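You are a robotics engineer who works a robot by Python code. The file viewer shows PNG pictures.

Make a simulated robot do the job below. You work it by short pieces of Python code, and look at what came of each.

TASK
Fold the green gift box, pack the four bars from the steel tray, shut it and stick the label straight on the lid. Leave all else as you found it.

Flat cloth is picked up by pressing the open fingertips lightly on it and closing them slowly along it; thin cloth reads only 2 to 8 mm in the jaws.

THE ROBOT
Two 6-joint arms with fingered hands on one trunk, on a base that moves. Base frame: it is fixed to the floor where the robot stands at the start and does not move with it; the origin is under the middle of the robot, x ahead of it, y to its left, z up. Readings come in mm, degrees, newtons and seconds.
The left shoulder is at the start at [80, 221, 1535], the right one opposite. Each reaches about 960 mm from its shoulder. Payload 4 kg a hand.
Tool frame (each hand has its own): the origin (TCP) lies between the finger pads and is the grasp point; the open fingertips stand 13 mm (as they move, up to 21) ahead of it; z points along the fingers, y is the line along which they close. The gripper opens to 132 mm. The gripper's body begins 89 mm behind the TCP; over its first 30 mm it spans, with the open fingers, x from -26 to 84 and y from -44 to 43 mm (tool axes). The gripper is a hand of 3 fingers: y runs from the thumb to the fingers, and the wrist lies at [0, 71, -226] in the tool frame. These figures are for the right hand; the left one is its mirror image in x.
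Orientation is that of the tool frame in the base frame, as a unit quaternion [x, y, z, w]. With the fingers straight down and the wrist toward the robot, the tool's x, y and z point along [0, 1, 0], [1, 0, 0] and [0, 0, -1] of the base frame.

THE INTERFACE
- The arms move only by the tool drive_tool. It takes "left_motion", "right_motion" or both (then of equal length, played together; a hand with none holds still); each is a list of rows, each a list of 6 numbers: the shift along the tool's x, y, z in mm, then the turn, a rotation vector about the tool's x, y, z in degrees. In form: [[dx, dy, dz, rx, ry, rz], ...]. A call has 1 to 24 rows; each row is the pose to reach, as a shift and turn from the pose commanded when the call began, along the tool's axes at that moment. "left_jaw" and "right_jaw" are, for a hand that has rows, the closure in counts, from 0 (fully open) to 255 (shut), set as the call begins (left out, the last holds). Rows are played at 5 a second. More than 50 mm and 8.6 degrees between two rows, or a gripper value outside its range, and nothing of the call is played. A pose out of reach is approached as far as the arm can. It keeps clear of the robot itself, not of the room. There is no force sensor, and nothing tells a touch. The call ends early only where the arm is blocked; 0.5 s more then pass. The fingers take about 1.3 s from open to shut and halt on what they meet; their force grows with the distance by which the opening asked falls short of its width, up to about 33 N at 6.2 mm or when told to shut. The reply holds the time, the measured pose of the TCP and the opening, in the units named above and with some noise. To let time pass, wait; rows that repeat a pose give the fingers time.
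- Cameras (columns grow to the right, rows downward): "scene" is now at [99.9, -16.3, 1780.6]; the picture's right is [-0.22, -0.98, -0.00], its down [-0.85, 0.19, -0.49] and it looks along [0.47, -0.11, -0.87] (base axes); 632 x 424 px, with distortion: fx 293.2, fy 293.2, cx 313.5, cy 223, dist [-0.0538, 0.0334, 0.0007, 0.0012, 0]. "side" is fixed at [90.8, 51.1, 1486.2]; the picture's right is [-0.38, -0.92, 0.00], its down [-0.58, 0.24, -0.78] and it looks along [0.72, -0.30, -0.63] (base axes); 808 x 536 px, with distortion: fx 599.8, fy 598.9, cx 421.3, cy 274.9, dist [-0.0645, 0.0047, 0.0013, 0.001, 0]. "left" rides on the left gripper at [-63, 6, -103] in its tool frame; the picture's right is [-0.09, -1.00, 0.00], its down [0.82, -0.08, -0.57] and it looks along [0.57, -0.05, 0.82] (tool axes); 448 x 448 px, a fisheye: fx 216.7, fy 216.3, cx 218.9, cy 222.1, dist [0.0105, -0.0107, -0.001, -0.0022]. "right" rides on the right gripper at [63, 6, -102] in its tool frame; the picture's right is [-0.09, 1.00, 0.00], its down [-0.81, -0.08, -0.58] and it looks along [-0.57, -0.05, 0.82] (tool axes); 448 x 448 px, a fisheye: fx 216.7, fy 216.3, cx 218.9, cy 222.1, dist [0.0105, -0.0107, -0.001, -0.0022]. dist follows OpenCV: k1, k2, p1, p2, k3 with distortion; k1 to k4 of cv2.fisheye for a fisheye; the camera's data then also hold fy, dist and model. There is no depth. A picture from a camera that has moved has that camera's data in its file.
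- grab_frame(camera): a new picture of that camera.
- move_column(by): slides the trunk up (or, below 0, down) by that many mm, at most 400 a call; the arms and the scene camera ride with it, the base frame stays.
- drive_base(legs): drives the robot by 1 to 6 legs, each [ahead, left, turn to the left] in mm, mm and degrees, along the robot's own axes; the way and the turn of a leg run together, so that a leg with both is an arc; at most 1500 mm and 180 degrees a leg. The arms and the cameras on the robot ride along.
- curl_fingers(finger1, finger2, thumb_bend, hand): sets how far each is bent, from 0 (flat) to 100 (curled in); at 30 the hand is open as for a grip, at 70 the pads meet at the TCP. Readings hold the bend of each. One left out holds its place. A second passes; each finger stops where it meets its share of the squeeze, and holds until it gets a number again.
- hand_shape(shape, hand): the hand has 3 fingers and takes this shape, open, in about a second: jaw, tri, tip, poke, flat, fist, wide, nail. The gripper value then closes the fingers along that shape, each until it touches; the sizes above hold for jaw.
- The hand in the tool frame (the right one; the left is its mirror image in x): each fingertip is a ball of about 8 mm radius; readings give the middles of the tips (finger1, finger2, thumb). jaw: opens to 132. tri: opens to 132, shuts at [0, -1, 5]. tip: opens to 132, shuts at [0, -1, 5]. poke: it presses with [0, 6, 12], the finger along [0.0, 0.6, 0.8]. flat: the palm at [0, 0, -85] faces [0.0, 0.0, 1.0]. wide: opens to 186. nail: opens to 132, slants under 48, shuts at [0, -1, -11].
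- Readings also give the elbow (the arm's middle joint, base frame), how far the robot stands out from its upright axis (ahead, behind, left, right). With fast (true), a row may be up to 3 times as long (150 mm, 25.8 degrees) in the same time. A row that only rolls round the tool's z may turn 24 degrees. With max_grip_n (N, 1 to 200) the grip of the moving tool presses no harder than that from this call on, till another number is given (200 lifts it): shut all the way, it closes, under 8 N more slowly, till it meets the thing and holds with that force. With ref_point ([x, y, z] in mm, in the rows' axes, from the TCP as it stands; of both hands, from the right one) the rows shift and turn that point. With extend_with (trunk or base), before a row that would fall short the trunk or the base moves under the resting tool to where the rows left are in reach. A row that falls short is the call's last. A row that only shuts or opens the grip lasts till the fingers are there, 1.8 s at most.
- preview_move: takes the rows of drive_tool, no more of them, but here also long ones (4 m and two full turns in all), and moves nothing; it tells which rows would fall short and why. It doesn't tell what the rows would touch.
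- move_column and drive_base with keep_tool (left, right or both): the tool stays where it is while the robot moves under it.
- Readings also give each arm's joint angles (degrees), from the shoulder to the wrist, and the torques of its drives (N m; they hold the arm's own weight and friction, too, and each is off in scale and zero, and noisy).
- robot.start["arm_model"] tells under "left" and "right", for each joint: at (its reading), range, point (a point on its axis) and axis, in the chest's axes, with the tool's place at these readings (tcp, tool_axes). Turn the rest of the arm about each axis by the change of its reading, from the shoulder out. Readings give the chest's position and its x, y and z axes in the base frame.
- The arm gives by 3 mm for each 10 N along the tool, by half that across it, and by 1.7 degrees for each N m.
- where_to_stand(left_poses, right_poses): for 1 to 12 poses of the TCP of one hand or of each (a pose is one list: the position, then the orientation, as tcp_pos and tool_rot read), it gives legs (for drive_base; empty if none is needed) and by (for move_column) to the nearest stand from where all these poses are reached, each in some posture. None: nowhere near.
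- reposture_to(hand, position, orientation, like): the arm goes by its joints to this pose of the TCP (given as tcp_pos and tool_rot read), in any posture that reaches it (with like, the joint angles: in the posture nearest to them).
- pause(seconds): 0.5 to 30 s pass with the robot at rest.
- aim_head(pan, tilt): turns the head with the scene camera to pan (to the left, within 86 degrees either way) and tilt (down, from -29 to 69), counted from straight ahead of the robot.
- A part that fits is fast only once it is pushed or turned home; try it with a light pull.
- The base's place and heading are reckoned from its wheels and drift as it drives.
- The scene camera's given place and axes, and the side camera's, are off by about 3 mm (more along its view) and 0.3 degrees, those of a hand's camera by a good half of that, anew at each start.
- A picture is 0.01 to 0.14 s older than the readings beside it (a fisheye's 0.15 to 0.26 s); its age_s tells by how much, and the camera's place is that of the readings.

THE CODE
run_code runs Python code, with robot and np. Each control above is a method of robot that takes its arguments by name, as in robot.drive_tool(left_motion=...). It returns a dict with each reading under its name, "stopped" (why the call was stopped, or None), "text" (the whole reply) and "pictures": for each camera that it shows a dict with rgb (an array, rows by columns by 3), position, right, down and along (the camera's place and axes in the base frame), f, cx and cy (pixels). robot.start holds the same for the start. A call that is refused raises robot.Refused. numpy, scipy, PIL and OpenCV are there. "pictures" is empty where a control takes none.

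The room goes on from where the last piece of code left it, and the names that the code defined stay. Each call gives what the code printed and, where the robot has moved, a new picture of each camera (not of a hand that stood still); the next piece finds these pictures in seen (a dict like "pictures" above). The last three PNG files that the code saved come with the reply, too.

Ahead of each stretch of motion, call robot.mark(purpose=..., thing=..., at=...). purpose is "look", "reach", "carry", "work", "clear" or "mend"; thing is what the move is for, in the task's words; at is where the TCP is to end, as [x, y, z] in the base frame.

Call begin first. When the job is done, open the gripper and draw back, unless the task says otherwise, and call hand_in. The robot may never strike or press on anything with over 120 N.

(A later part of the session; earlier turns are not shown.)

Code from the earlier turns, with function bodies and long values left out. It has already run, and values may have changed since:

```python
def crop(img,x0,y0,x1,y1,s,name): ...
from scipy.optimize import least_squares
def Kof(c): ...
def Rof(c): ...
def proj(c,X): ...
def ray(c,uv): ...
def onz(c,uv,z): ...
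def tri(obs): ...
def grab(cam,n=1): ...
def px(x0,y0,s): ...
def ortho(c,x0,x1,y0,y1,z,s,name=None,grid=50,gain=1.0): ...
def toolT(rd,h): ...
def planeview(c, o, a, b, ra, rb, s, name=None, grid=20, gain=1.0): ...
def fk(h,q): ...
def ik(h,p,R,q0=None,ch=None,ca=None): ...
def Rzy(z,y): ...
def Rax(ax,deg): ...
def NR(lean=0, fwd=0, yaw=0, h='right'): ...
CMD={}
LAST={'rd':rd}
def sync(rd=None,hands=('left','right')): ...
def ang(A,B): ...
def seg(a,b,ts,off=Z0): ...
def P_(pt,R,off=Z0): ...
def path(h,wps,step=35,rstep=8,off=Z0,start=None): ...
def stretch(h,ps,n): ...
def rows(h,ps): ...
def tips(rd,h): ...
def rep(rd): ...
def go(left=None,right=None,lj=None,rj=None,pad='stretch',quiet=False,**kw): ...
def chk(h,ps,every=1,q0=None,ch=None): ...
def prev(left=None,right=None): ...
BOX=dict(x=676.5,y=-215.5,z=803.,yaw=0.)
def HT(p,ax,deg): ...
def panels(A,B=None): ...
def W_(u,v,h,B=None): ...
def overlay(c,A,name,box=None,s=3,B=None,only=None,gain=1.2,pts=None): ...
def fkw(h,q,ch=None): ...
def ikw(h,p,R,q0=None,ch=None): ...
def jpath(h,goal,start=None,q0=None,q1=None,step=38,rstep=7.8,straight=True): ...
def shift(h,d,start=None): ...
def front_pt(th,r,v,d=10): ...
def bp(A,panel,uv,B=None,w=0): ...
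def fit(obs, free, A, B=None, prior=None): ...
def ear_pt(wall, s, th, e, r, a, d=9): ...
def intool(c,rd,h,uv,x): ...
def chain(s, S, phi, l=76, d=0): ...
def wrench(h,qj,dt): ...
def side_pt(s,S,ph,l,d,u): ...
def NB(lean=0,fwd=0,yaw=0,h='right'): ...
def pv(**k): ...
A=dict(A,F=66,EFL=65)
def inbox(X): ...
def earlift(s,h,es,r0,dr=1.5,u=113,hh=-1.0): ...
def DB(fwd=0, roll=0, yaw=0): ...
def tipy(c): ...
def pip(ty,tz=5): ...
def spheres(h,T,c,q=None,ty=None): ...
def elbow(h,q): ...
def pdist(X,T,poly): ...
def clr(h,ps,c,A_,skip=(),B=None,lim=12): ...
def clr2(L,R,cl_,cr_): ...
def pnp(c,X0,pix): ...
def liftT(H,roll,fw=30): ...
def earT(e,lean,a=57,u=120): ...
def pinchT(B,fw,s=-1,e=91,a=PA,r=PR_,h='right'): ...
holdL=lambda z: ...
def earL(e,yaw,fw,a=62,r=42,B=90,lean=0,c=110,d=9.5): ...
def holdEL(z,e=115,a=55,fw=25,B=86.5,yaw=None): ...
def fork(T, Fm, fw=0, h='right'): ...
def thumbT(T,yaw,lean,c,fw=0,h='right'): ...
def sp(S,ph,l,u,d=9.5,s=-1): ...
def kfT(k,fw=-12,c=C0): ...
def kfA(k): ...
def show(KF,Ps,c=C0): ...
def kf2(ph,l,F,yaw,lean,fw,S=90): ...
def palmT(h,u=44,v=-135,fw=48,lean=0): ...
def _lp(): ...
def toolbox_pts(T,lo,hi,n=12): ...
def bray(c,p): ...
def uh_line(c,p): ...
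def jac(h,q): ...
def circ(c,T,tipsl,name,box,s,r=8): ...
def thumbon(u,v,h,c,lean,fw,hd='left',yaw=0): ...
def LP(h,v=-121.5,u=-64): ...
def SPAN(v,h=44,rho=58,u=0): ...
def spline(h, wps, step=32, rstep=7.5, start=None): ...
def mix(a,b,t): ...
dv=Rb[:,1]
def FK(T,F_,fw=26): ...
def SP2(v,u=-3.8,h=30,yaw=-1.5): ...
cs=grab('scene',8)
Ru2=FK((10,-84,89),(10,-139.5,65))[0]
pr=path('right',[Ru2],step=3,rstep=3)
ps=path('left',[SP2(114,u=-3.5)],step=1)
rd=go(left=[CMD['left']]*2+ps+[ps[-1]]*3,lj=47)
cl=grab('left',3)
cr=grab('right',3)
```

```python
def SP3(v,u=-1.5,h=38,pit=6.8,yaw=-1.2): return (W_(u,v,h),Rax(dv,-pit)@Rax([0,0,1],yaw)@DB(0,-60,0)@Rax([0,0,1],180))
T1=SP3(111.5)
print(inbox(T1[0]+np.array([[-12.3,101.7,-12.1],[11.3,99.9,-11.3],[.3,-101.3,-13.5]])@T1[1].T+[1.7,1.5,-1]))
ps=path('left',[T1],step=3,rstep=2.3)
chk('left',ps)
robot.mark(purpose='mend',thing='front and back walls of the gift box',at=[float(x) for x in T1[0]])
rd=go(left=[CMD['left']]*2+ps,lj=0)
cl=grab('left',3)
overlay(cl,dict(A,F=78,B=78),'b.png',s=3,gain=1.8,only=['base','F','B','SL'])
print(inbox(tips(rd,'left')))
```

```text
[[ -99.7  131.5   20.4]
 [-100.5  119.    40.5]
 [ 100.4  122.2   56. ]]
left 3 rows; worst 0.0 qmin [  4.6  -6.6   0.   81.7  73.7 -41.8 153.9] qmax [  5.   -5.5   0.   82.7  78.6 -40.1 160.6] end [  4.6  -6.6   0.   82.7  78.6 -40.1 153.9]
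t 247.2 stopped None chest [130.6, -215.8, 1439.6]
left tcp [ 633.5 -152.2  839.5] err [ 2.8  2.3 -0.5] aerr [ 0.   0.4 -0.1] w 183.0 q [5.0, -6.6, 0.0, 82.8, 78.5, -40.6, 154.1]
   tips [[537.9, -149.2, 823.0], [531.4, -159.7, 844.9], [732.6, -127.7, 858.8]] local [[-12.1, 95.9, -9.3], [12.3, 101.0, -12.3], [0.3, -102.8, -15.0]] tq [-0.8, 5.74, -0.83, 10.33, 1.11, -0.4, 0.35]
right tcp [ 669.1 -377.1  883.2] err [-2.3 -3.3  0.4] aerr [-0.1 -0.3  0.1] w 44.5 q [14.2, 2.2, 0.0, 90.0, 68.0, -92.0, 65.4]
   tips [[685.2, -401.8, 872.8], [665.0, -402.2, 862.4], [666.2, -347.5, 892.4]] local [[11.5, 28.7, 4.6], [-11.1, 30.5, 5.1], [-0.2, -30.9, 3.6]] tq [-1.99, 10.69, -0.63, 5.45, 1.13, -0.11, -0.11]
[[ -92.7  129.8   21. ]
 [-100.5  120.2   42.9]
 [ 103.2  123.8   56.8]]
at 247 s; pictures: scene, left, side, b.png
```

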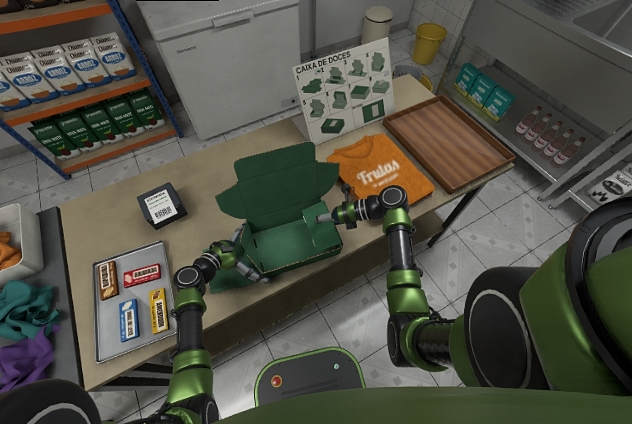

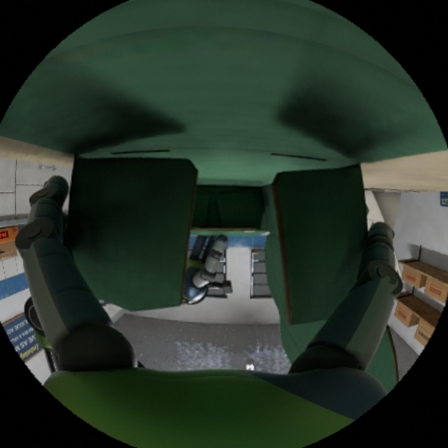

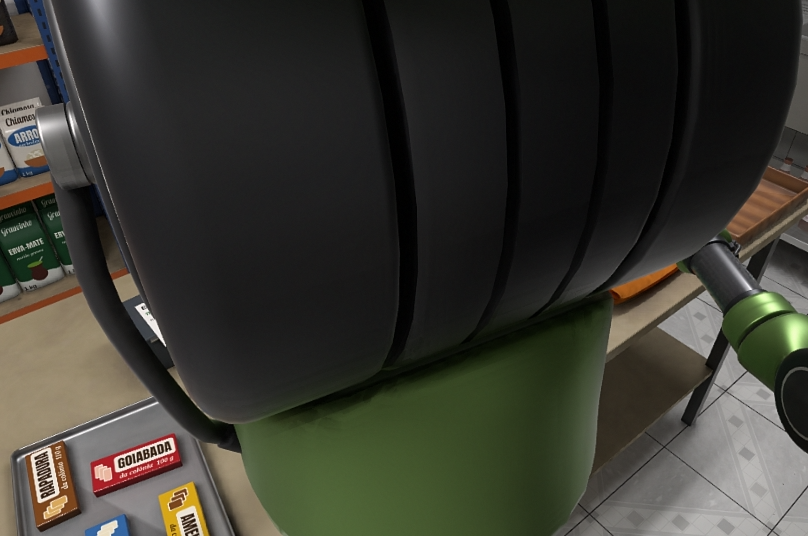

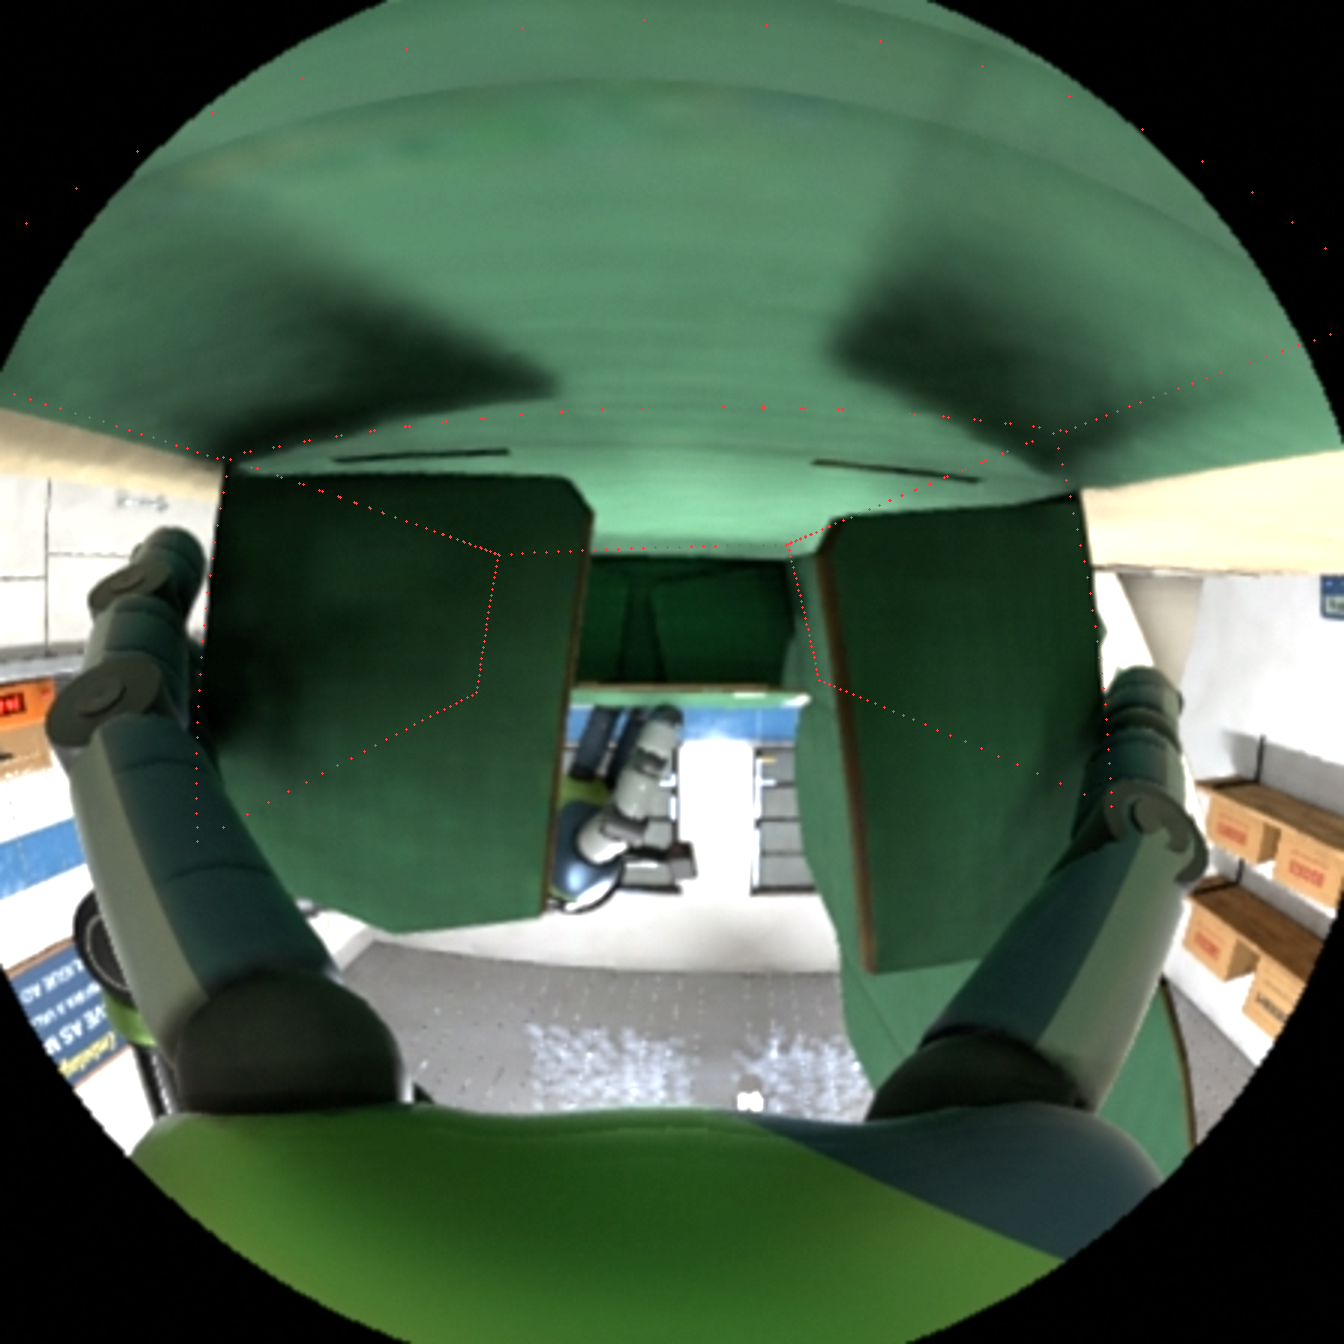

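```python
import inspect
cs=grab('scene',3); cl=grab('left',3); cr=grab('right',3)
overlay(cs,None,'a.png',box=(150,60,520,340),s=3,gain=1.3)
overlay(cl,None,'b.png',s=2,gain=1.5)
overlay(cr,None,'c.png',s=2,gain=1.5)
rep(LAST['rd'])
print(inbox(tips(LAST['rd'],'left')),inbox(tips(LAST['rd'],'right')))
```

```text
t 247.2 stopped None chest [130.6, -215.8, 1439.6]
left tcp [ 633.5 -152.2  839.5] err [ 2.8  2.3 -0.5] aerr [ 0.   0.4 -0.1] w 183.0 q [5.0, -6.6, 0.0, 82.8, 78.5, -40.6, 154.1]
   tips [[537.9, -149.2, 823.0], [531.4, -159.7, 844.9], [732.6, -127.7, 858.8]] local [[-12.1, 95.9, -9.3], [12.3, 101.0, -12.3], [0.3, -102.8, -15.0]] tq [-0.8, 5.74, -0.83, 10.33, 1.11, -0.4, 0.35]
right tcp [ 669.1 -377.1  883.2] err [-2.3 -3.3  0.4] aerr [-0.1 -0.3  0.1] w 44.5 q [14.2, 2.2, 0.0, 90.0, 68.0, -92.0, 65.4]
   tips [[685.2, -401.8, 872.8], [665.0, -402.2, 862.4], [666.2, -347.5, 892.4]] local [[11.5, 28.7, 4.6], [-11.1, 30.5, 5.1], [-0.2, -30.9, 3.6]] tq [-1.99, 10.69, -0.63, 5.45, 1.13, -0.11, -0.11]
[[ -92.7  129.8   21. ]
 [-100.5  120.2   42.9]
 [ 103.2  123.8   56.8]] [[  17.7 -141.    70.8]
 [  -2.3 -138.6   60.4]
 [   6.6  -84.6   90.4]]
at 247 s; pictures: a.png, b.png, c.png
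```

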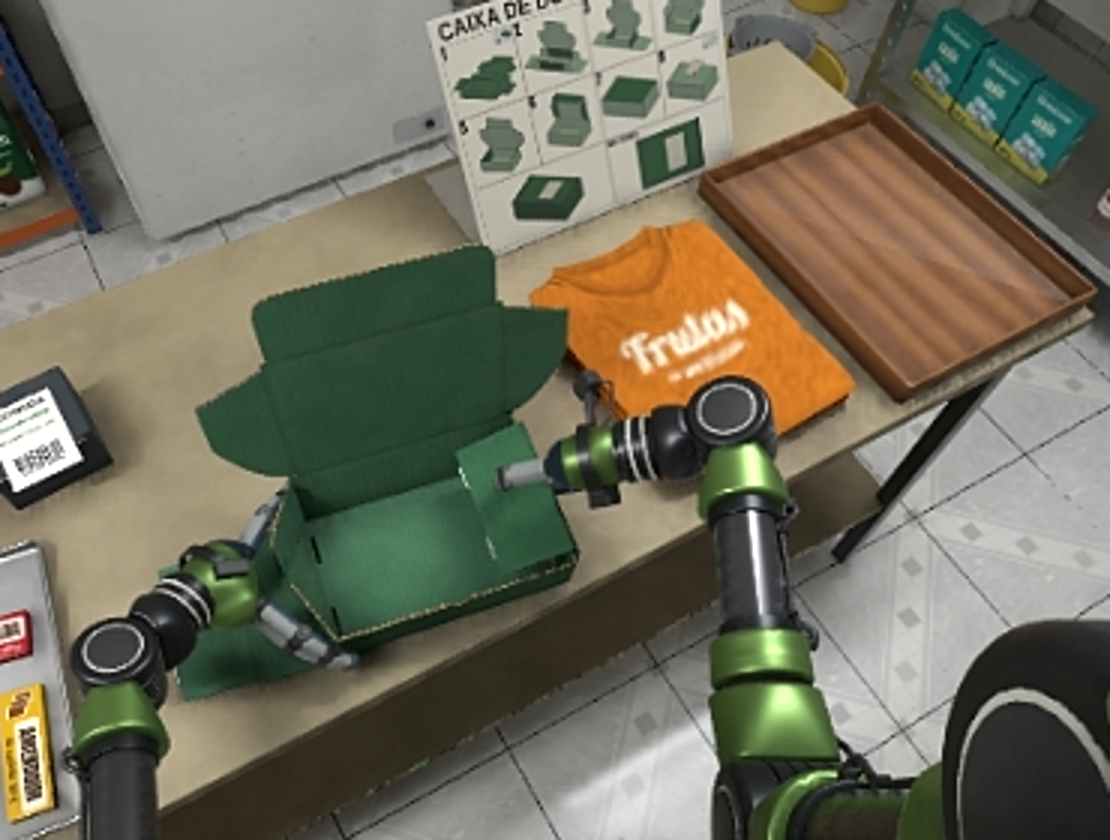

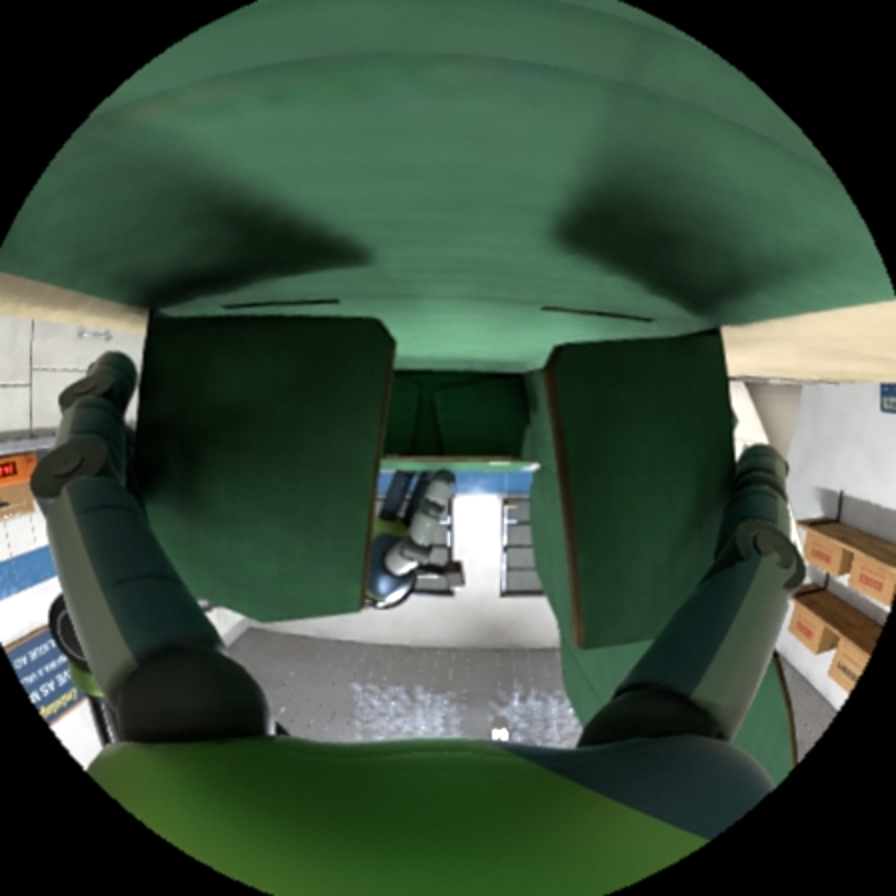

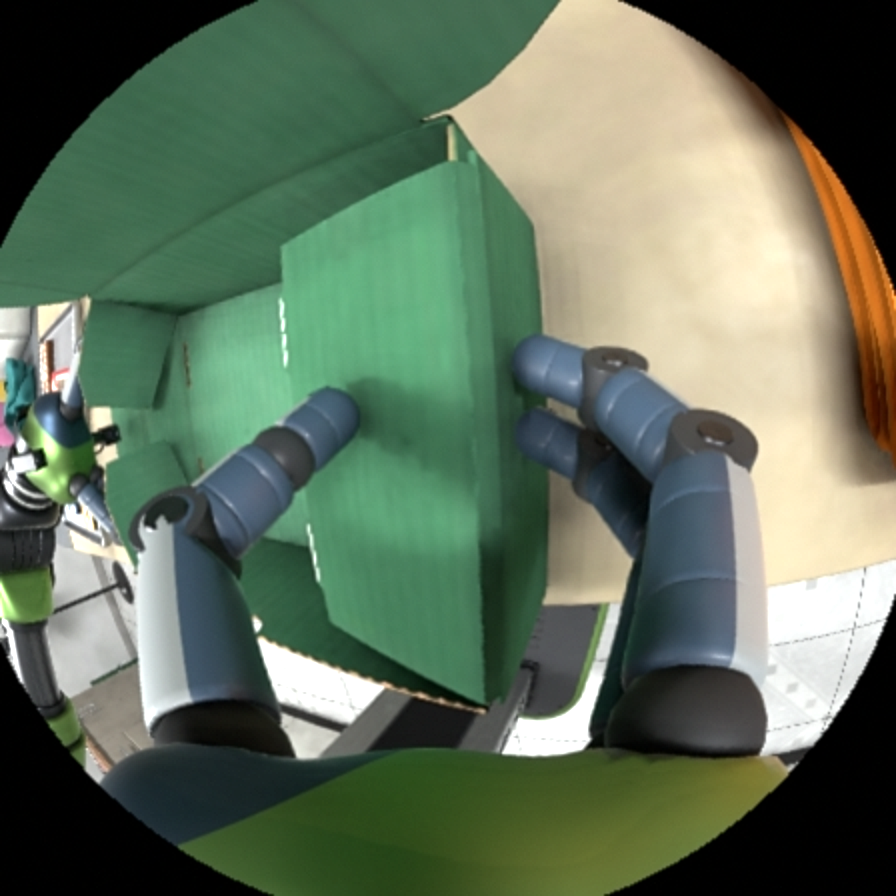

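```python
overlay(cl,A,'a.png',box=(10,110,438,360),s=3,gain=2.2,only=['base','F','B','EFL','EBL'] if 0 else None)
overlay(cr,A,'b.png',box=(0,20,330,380),s=3,gain=1.5)
print(list(panels(A).keys()))
import dis
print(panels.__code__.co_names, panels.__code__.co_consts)
```

```text
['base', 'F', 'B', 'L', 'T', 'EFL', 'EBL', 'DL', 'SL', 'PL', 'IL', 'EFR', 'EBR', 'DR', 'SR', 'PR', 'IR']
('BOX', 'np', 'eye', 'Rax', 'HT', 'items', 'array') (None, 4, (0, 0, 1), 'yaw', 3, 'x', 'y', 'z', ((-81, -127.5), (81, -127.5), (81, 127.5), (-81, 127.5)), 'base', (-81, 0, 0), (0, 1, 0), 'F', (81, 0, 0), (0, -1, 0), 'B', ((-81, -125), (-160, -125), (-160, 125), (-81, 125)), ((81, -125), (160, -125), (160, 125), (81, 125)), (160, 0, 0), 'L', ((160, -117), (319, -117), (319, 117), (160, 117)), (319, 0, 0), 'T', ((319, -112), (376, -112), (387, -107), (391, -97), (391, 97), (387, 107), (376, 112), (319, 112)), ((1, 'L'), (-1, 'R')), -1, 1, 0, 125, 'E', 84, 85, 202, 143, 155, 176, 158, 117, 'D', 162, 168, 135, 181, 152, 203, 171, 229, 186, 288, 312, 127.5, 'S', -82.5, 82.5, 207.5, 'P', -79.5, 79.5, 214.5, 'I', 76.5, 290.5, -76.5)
at 247 s; pictures: a.png, b.png
```

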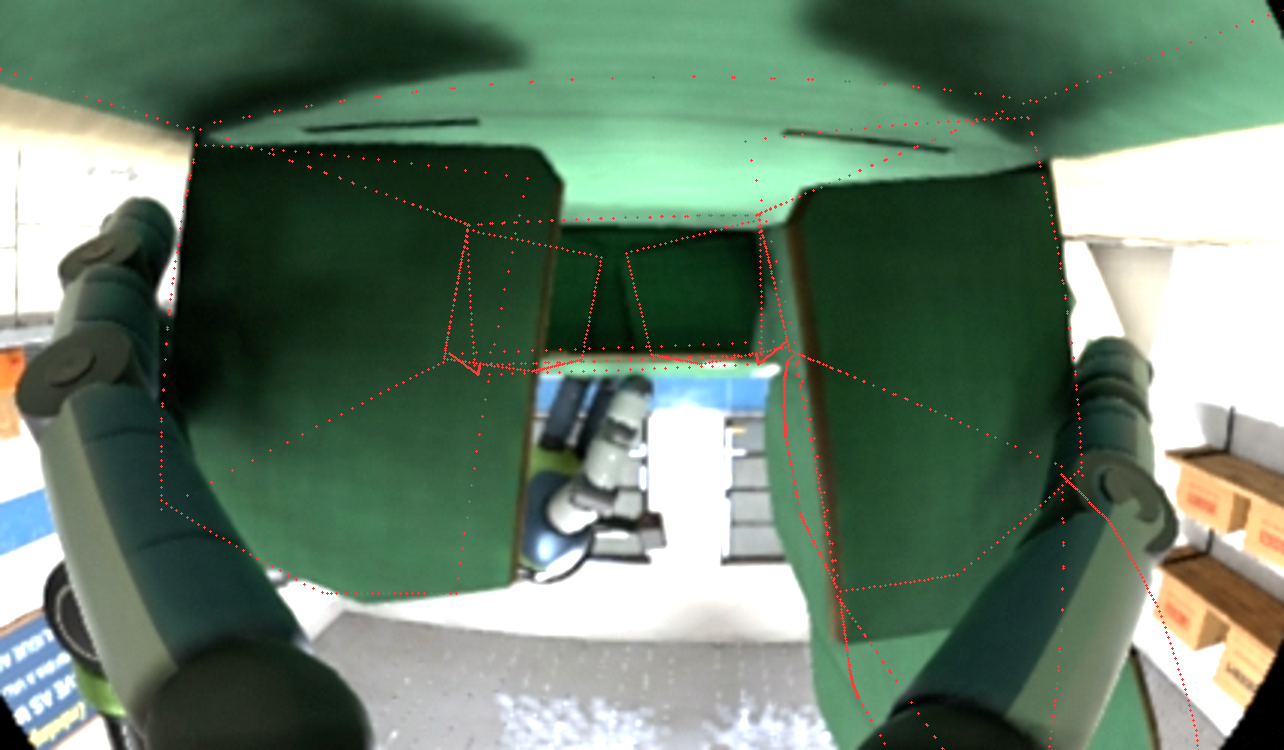

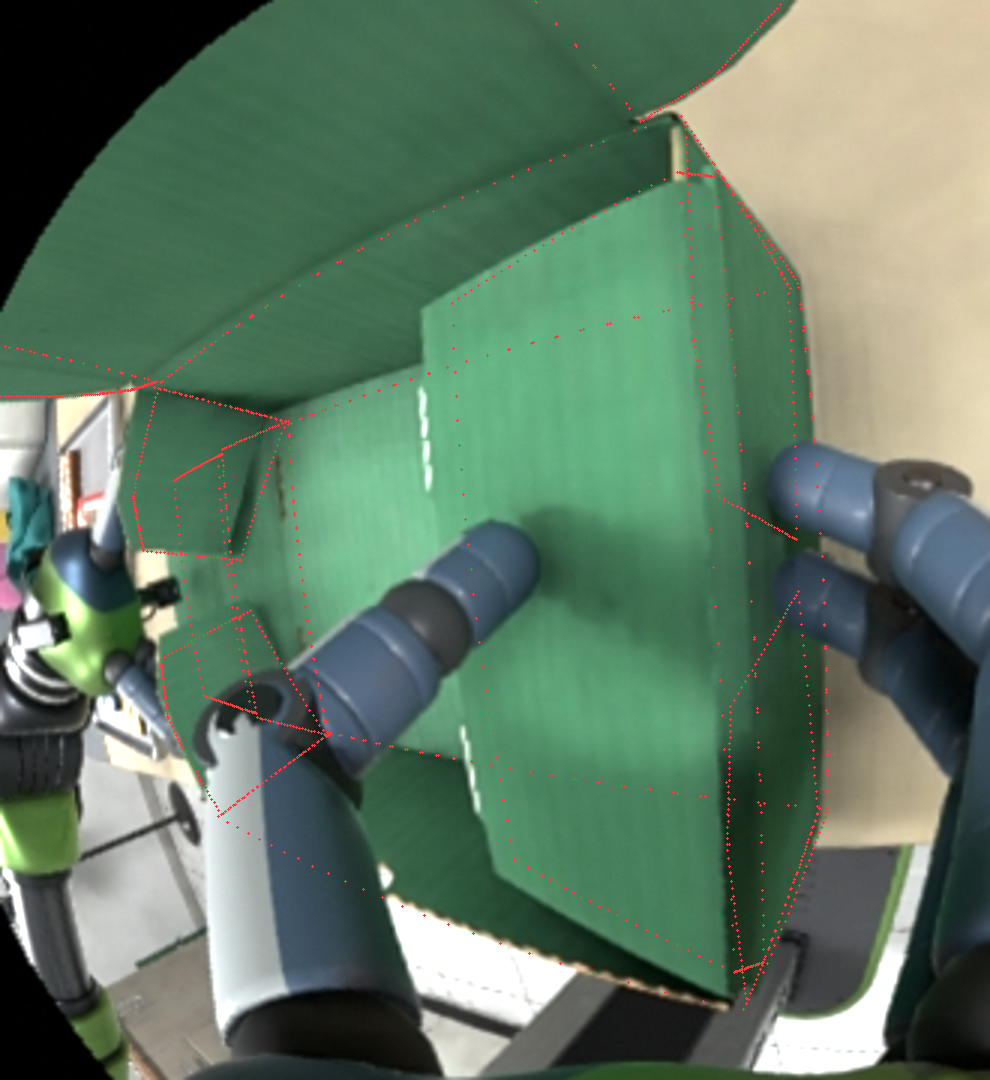

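```python
robot.mark(purpose='work',thing='green gift box walls',at=list(map(float,SP3(115.5)[0])))
ps=seg(CMD['left'],SP3(115.5),np.arange(1,4)/3)
rd=go(left=ps,lj=40)
print(inbox(tips(rd,'left')))
cl=grab('left',2); cr=grab('right',2)
overlay(cl,None,'a.png',box=(10,110,438,360),s=3,gain=2.2)
overlay(cr,None,'b.png',box=(0,20,330,380),s=3,gain=1.5)
```

```text
t 248.4 stopped None chest [130.9, -216.0, 1439.5]
left tcp [ 631.6 -149.7  840.3] err [1.5 0.8 0.3] aerr [-0.   0.1 -0. ] w 178.1 q [5.4, -7.0, 0.0, 83.3, 78.5, -40.9, 153.9]
   tips [[538.9, -148.9, 823.3], [531.8, -159.3, 844.3], [726.4, -127.9, 857.7]] local [[-11.3, 93.3, -7.1], [12.3, 99.1, -9.8], [0.0, -98.1, -12.0]] tq [0.68, 5.08, -0.75, 9.25, 1.13, -0.52, 0.35]
right tcp [ 669.2 -376.9  882.7] err [-2.2 -3.1 -0.1] aerr [ 0.  -0.   0.2] w 43.6 q [14.2, 2.2, 0.0, 89.9, 68.0, -91.9, 65.4]
   tips [[685.3, -401.6, 872.1], [665.0, -402.0, 861.9], [666.3, -347.3, 891.9]] local [[11.5, 28.7, 4.6], [-11.1, 30.5, 5.1], [-0.2, -30.9, 3.6]] tq [-1.58, 10.65, -0.69, 5.68, 1.23, -0.06, -0.2]
[[ -91.6  129.9   21.3]
 [-100.1  120.6   42.3]
 [  97.   124.4   55.7]]
at 249 s; pictures: scene, left, side, a.png, b.png
```

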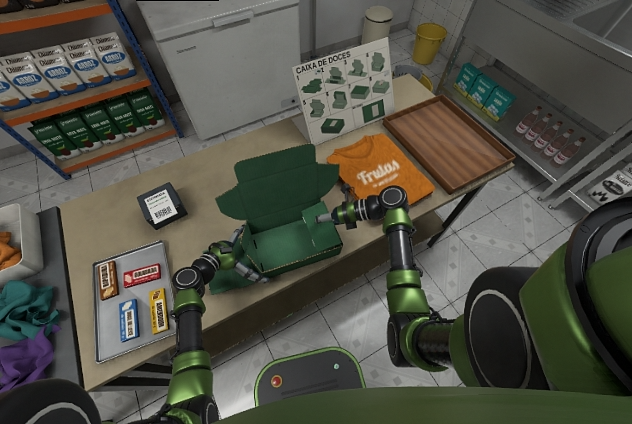

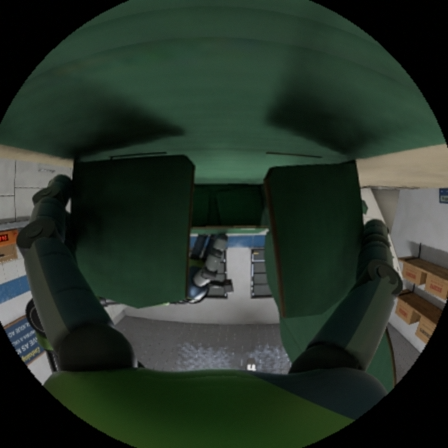

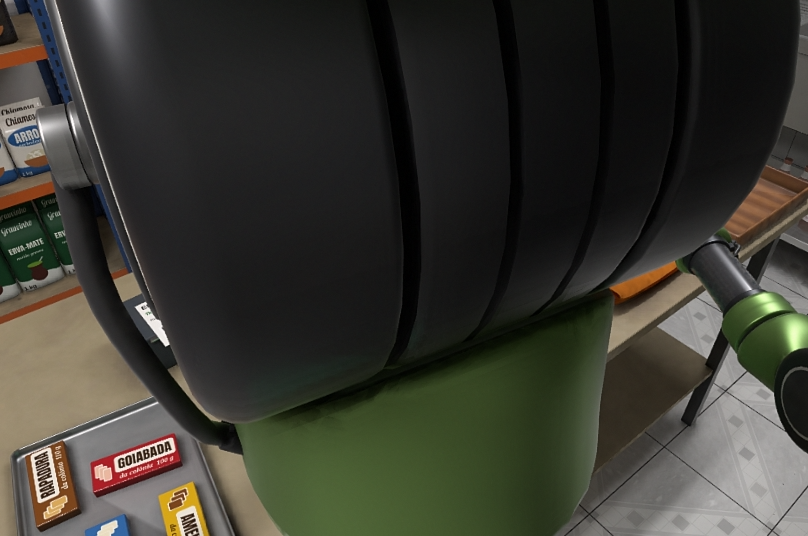

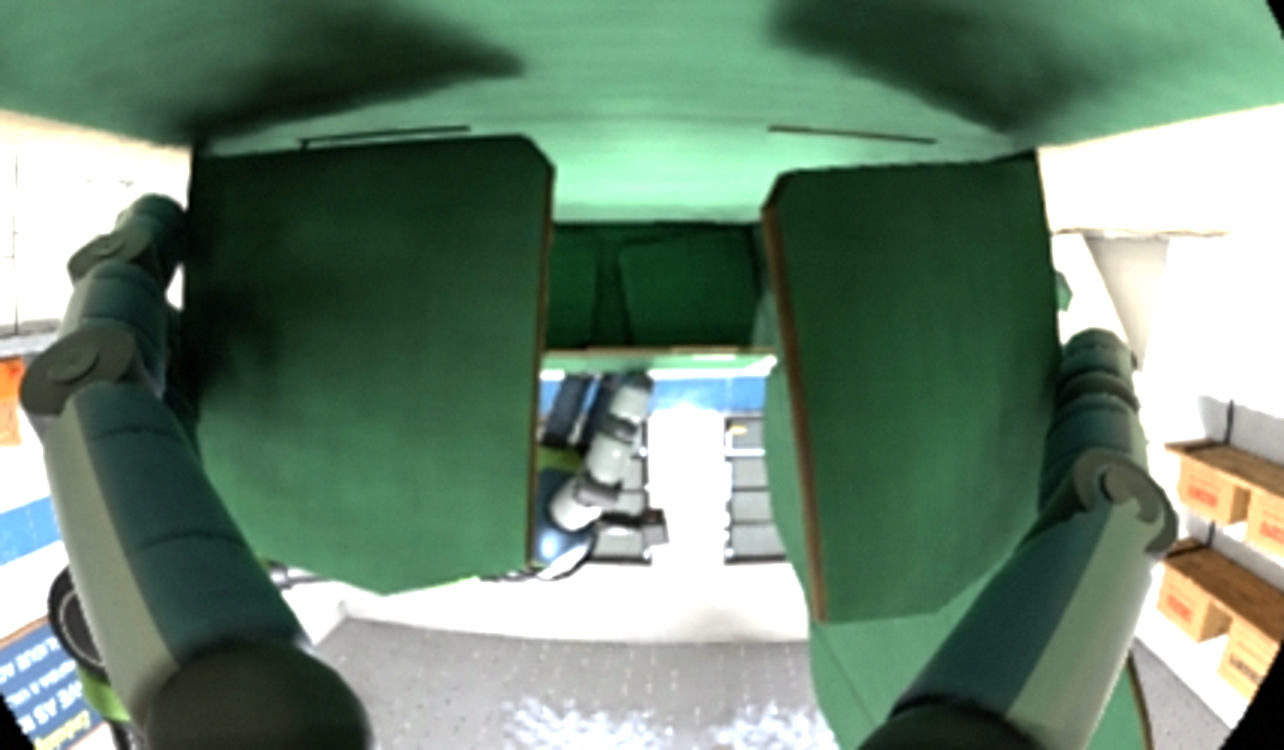

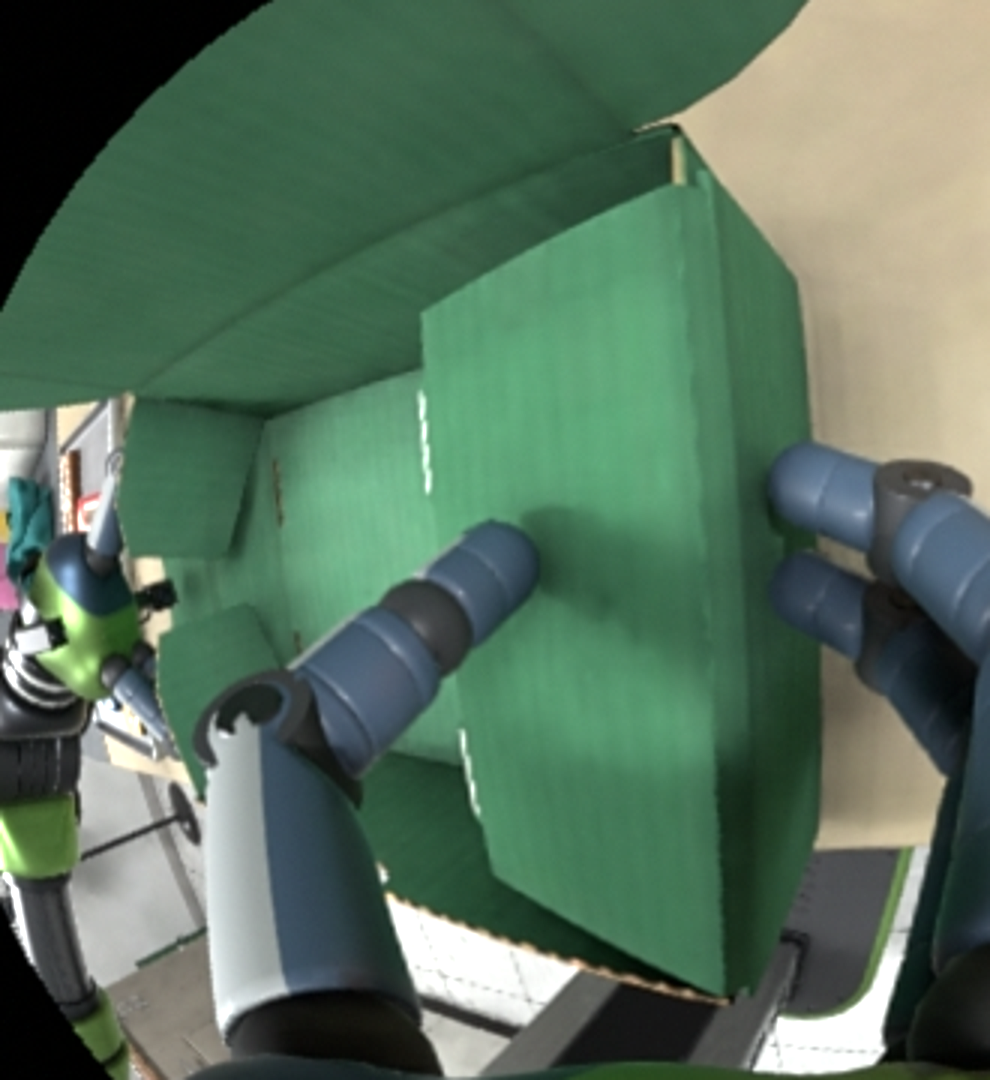

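```python
print(rd['text'][:2500])
def fit2(obs,free,A,B=None,x00=None):
    # as fit, with the box also pitched (pit: back edge up) and rolled (rol: left end up) and lifted (z)
    B=dict(B or BOX); B.setdefault('pit',0.); B.setdefault('rol',0.); A=dict(A)
    def un(x):
        a,b=dict(A),dict(B)
        for k,v in zip(free,x): (b if k in b else a)[k]=v
        return a,b
    def f(x):
        a,b=un(x); PP=panels2(a,b); r=[]
        for c,pn,uv,q in obs:
            T=PP[pn][0]; g=lambda uv:T[:3,:3]@[uv[0],uv[1],0]+T[:3,3]; d=ray(c,q)
            if np.ndim(uv)==1:
                X=g(uv)-c['position']; r+=list(X-d*(X@d))
            else:
                X0,X1=g(uv[0]),g(uv[1]); n=np.cross(X1-X0,d); n/=np.linalg.norm(n); r.append((X0-c['position'])@n)
        r+=[.01*(v-v0) for v,v0 in zip(x,x0)]
        return np.array(r)
    x0=np.array([B[k] if k in B else A[k] for k in free],float)
    s=least_squares(f,x0); a,b=un(s.x); print({k:round(float(v),1) for k,v in zip(free,s.x)},'rms',np.sqrt(np.mean(s.fun[:-len(free)]**2)).round(2),'max',abs(s.fun).max().round(1)); return a,b
_panels0=panels
def panels2(a,b=None):
    b=b or BOX; PP=_panels0(a,b)
    if not(b.get('pit',0) or b.get('rol',0)): return PP
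    R0=Rax([0,0,1],b['yaw']); R=R0@Rax([0,1,0],-b.get('pit',0))@Rax([1,0,0],b.get('rol',0))@R0.T; o=np.array([b['x'],b['y'],b['z']])
    M=np.eye(4); M[:3,:3]=R; M[:3,3]=o-R@o
    return {k:(M@T,np.asarray(p)@R.T+M[:3,3]) for k,(T,p) in PP.items()}
panels=panels2
pl=px(10,110,3); pr=px(0,20,3)
obs=[(cl,'base',(-81,125),pl(192,148)),(cl,'base',(81,125),pl(1037,150)),
(cl,'base',(-61,121.5),pl(301,141)),(cl,'base',(-27,121.5),pl(469,128)),(cl,'base',(27,121.5),pl(768,128)),(cl,'base',(61,121.5),pl(935,141)),
(cl,'F',((-81,125),(-160,125)),pl(185,300)),(cl,'B',((81,125),(160,125)),pl(1056,290)),
(cl,'base',((-81,-125),(81,-125)),pl(580,223)),(cl,'base',((-81,-125),(81,-125)),pl(750,222)),
(cl,'EFL',(-143,202),pl(533,566)),(cl,'EBL',(143,202),pl(820,622)),
(cr,'B',(160,-125),pr(677,125)),(cr,'B',(160,125),pr(135,393)),(cr,'base',(81,125),pr(266,418)),(cr,'F',(-160,-125),pr(735,1003)),(cr,'F',((-160,-125),(-160,125)),pr(400,897)),
(cr,'base',(61,121.5),pr(275,460)),(cr,'base',(27,121.5),pr(282,525)),(cr,'SR',(82.5,-127.5),pr(797,278)),(cr,'SR',(-82.5,-127.5),pr(820,840))]
A1,B1=fit2(obs,['x','y','z','yaw','pit','rol','F','B','EFL','EBL'],A)
overlay(cl,A1,'a.png',box=(10,110,438,360),s=3,gain=2.2,B=B1)
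overlay(cr,A1,'b.png',box=(0,20,330,380),s=3,gain=1.5,B=B1)
```

```text
clock: 248.4
left_tcp_pos: [631.6, -149.7, 840.3]
left_tool_rot: [0.628, -0.596, 0.406, 0.293]
left_width: 178.1
left_shape: wide
left_bend: [12.0, 6.0, 28.0]
left_fingertips: [[-11.3, 93.3, -7.1], [12.3, 99.1, -9.8], [0.0, -98.1, -12.0]]
left_joint angles: [5.4, -7.0, 0.0, 83.3, 78.5, -40.9, 153.9]
left_joint torques: [0.68, 5.08, -0.75, 9.25, 1.13, -0.52, 0.35]
left_elbow: [199.1, 6.1, 1063.9]
right_tcp_pos: [669.2, -376.9, 882.7]
right_tool_rot: [0.955, 0.023, 0.206, -0.213]
right_width: 43.6
right_shape: jaw
right_bend: [57.0, 57.0, 56.0]
right_fingertips: [[11.5, 28.7, 4.6], [-11.1, 30.5, 5.1], [-0.2, -30.9, 3.6]]
right_joint angles: [14.2, 2.2, 0.0, 89.9, 68.0, -91.9, 65.4]
right_joint torques: [-1.58, 10.65, -0.69, 5.68, 1.23, -0.06, -0.2]
right_elbow: [256.7, -445.7, 1068.8]
left joints allow a turn about the tool's z of: [130.0, -10.0]
trunk travel left (down, up): [-693.0, 147.0]
robot x, y, heading: [132.4, -214.2, -0.0]
stands out: [612.0, 290.0, 311.0, 375.0]
chest position: [130.9, -216.0, 1439.5]
chest axes: [[1.0, -0.0055, -0.0018], [0.0055, 1.0, 0.0001], [0.0018, -0.0001, 1.0]]
head pan, tilt: [-12.8, 60.7]
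{'x': 645.7, 'y': -262.6, 'z': 807.5, 'yaw': 7.0, 'pit': 2.0, 'rol': 1.0, 'F': 84.8, 'B': 78.0, 'EFL': 72.3, 'EBL': 65.1} rms 1.42 max 4.4
at 249 s; pictures: a.png, b.png
```

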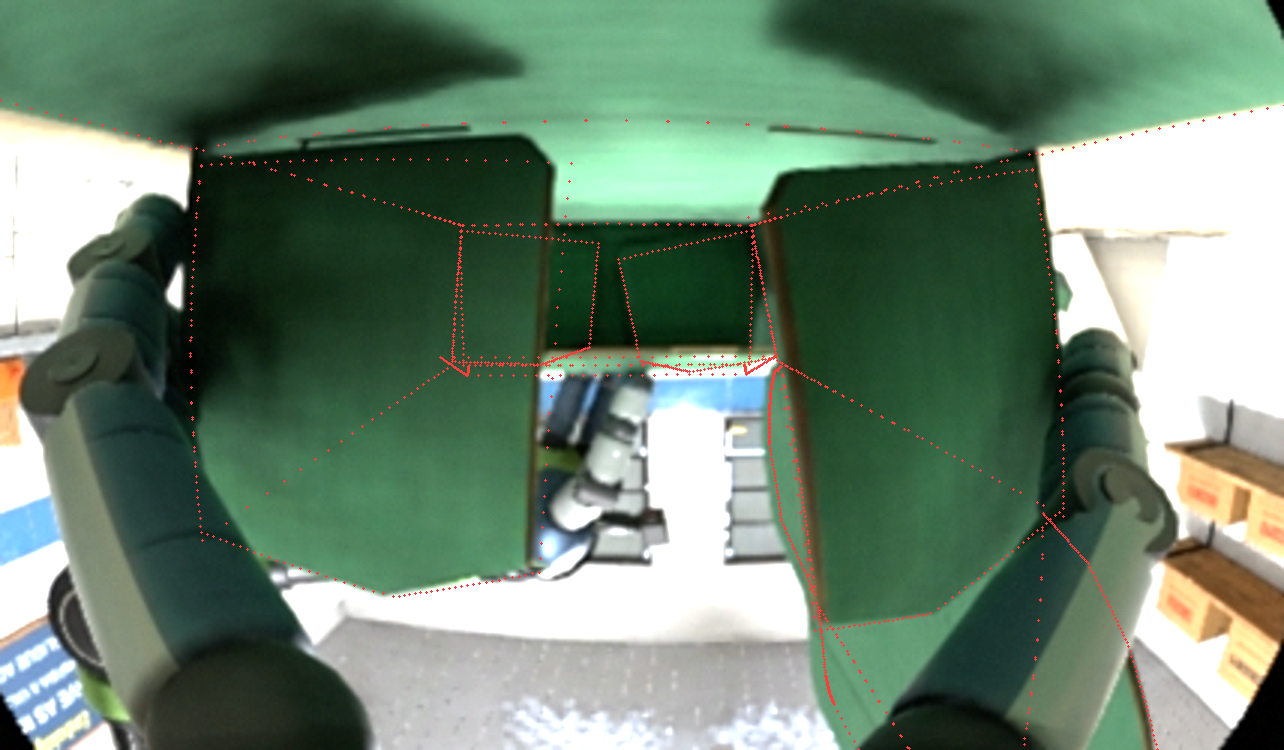

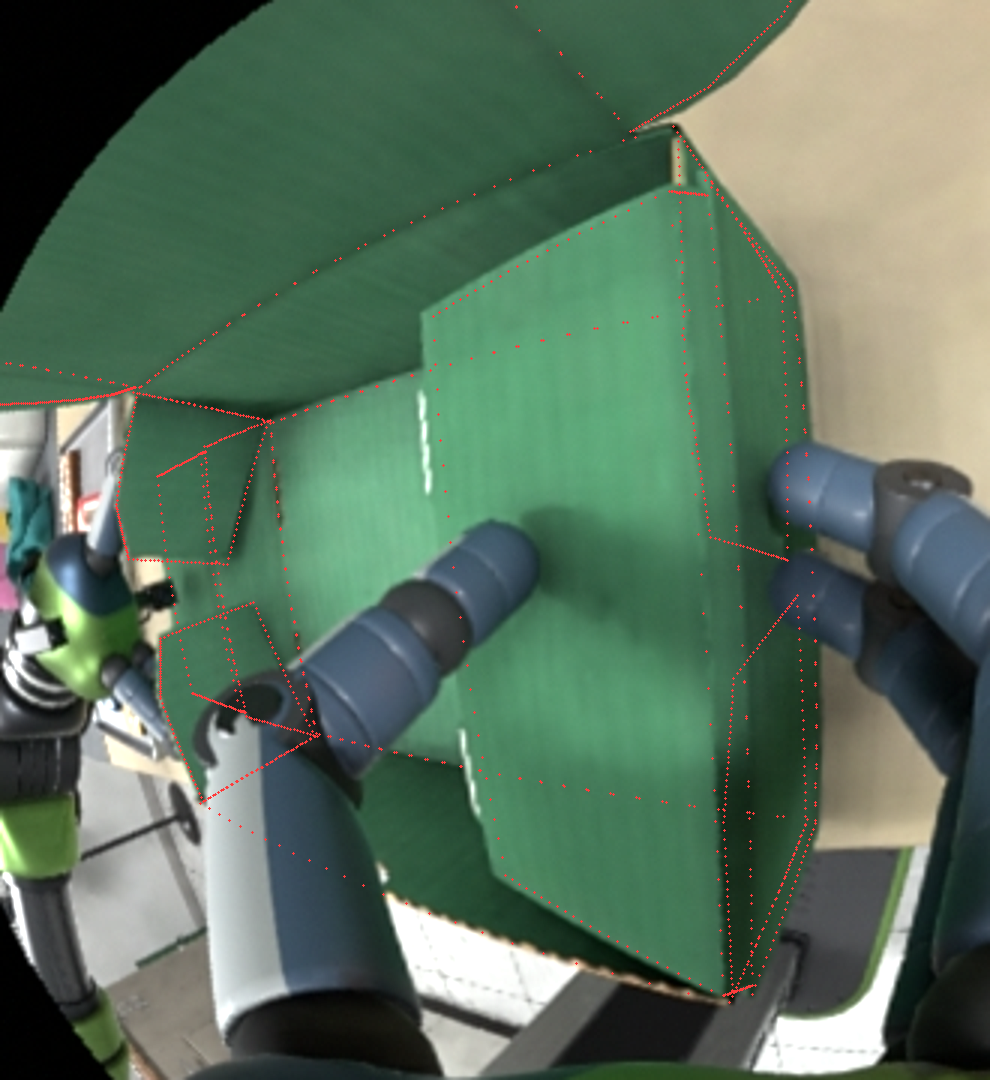

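```python
robot.mark(purpose='work',thing='green gift box walls',at=list(map(float,SP3(114.5)[0])))
rd=go(left=[SP3(115),SP3(114.5)],lj=47)
print(inbox(tips(rd,'left')),rd['left_bend'])
cl=grab('left',2); cr=grab('right',2)
overlay(cl,None,'a.png',box=(10,110,438,360),s=3,gain=2.2)
overlay(cr,None,'b.png',box=(0,20,330,380),s=3,gain=1.5)
```

```text
t 249.2 stopped None chest [130.8, -216.0, 1439.5]
left tcp [ 631.4 -149.5  839.3] err [ 1.1  2.  -0.7] aerr [ 0.2  0.1 -0.1] w 178.1 q [5.5, -6.9, 0.0, 83.1, 78.6, -41.1, 153.7]
   tips [[540.1, -148.2, 822.2], [533.2, -159.5, 842.5], [727.5, -127.6, 856.8]] local [[-11.6, 91.9, -7.1], [11.9, 97.6, -8.8], [-0.1, -99.4, -12.0]] tq [-0.48, 6.1, -0.6, 9.48, 1.09, -0.35, 0.51]
right tcp [ 669.2 -376.9  882.8] err [-2.2 -3.1  0. ] aerr [ 0.  -0.3  0.2] w 43.6 q [14.2, 2.2, 0.0, 89.9, 68.0, -91.9, 65.4]
   tips [[685.3, -401.5, 872.3], [664.1, -400.6, 862.5], [666.3, -347.3, 892.0]] local [[11.5, 28.7, 4.6], [-11.9, 28.9, 4.9], [-0.2, -30.9, 3.6]] tq [-1.51, 10.99, -0.44, 5.96, 1.2, -0.11, -0.17]
[[-90.3 130.4  20.2]
 [-98.7 120.2  40.5]
 [ 98.1 124.5  54.8]] [13.0, 7.0, 26.0]
at 249 s; pictures: scene, side, a.png, b.png
```

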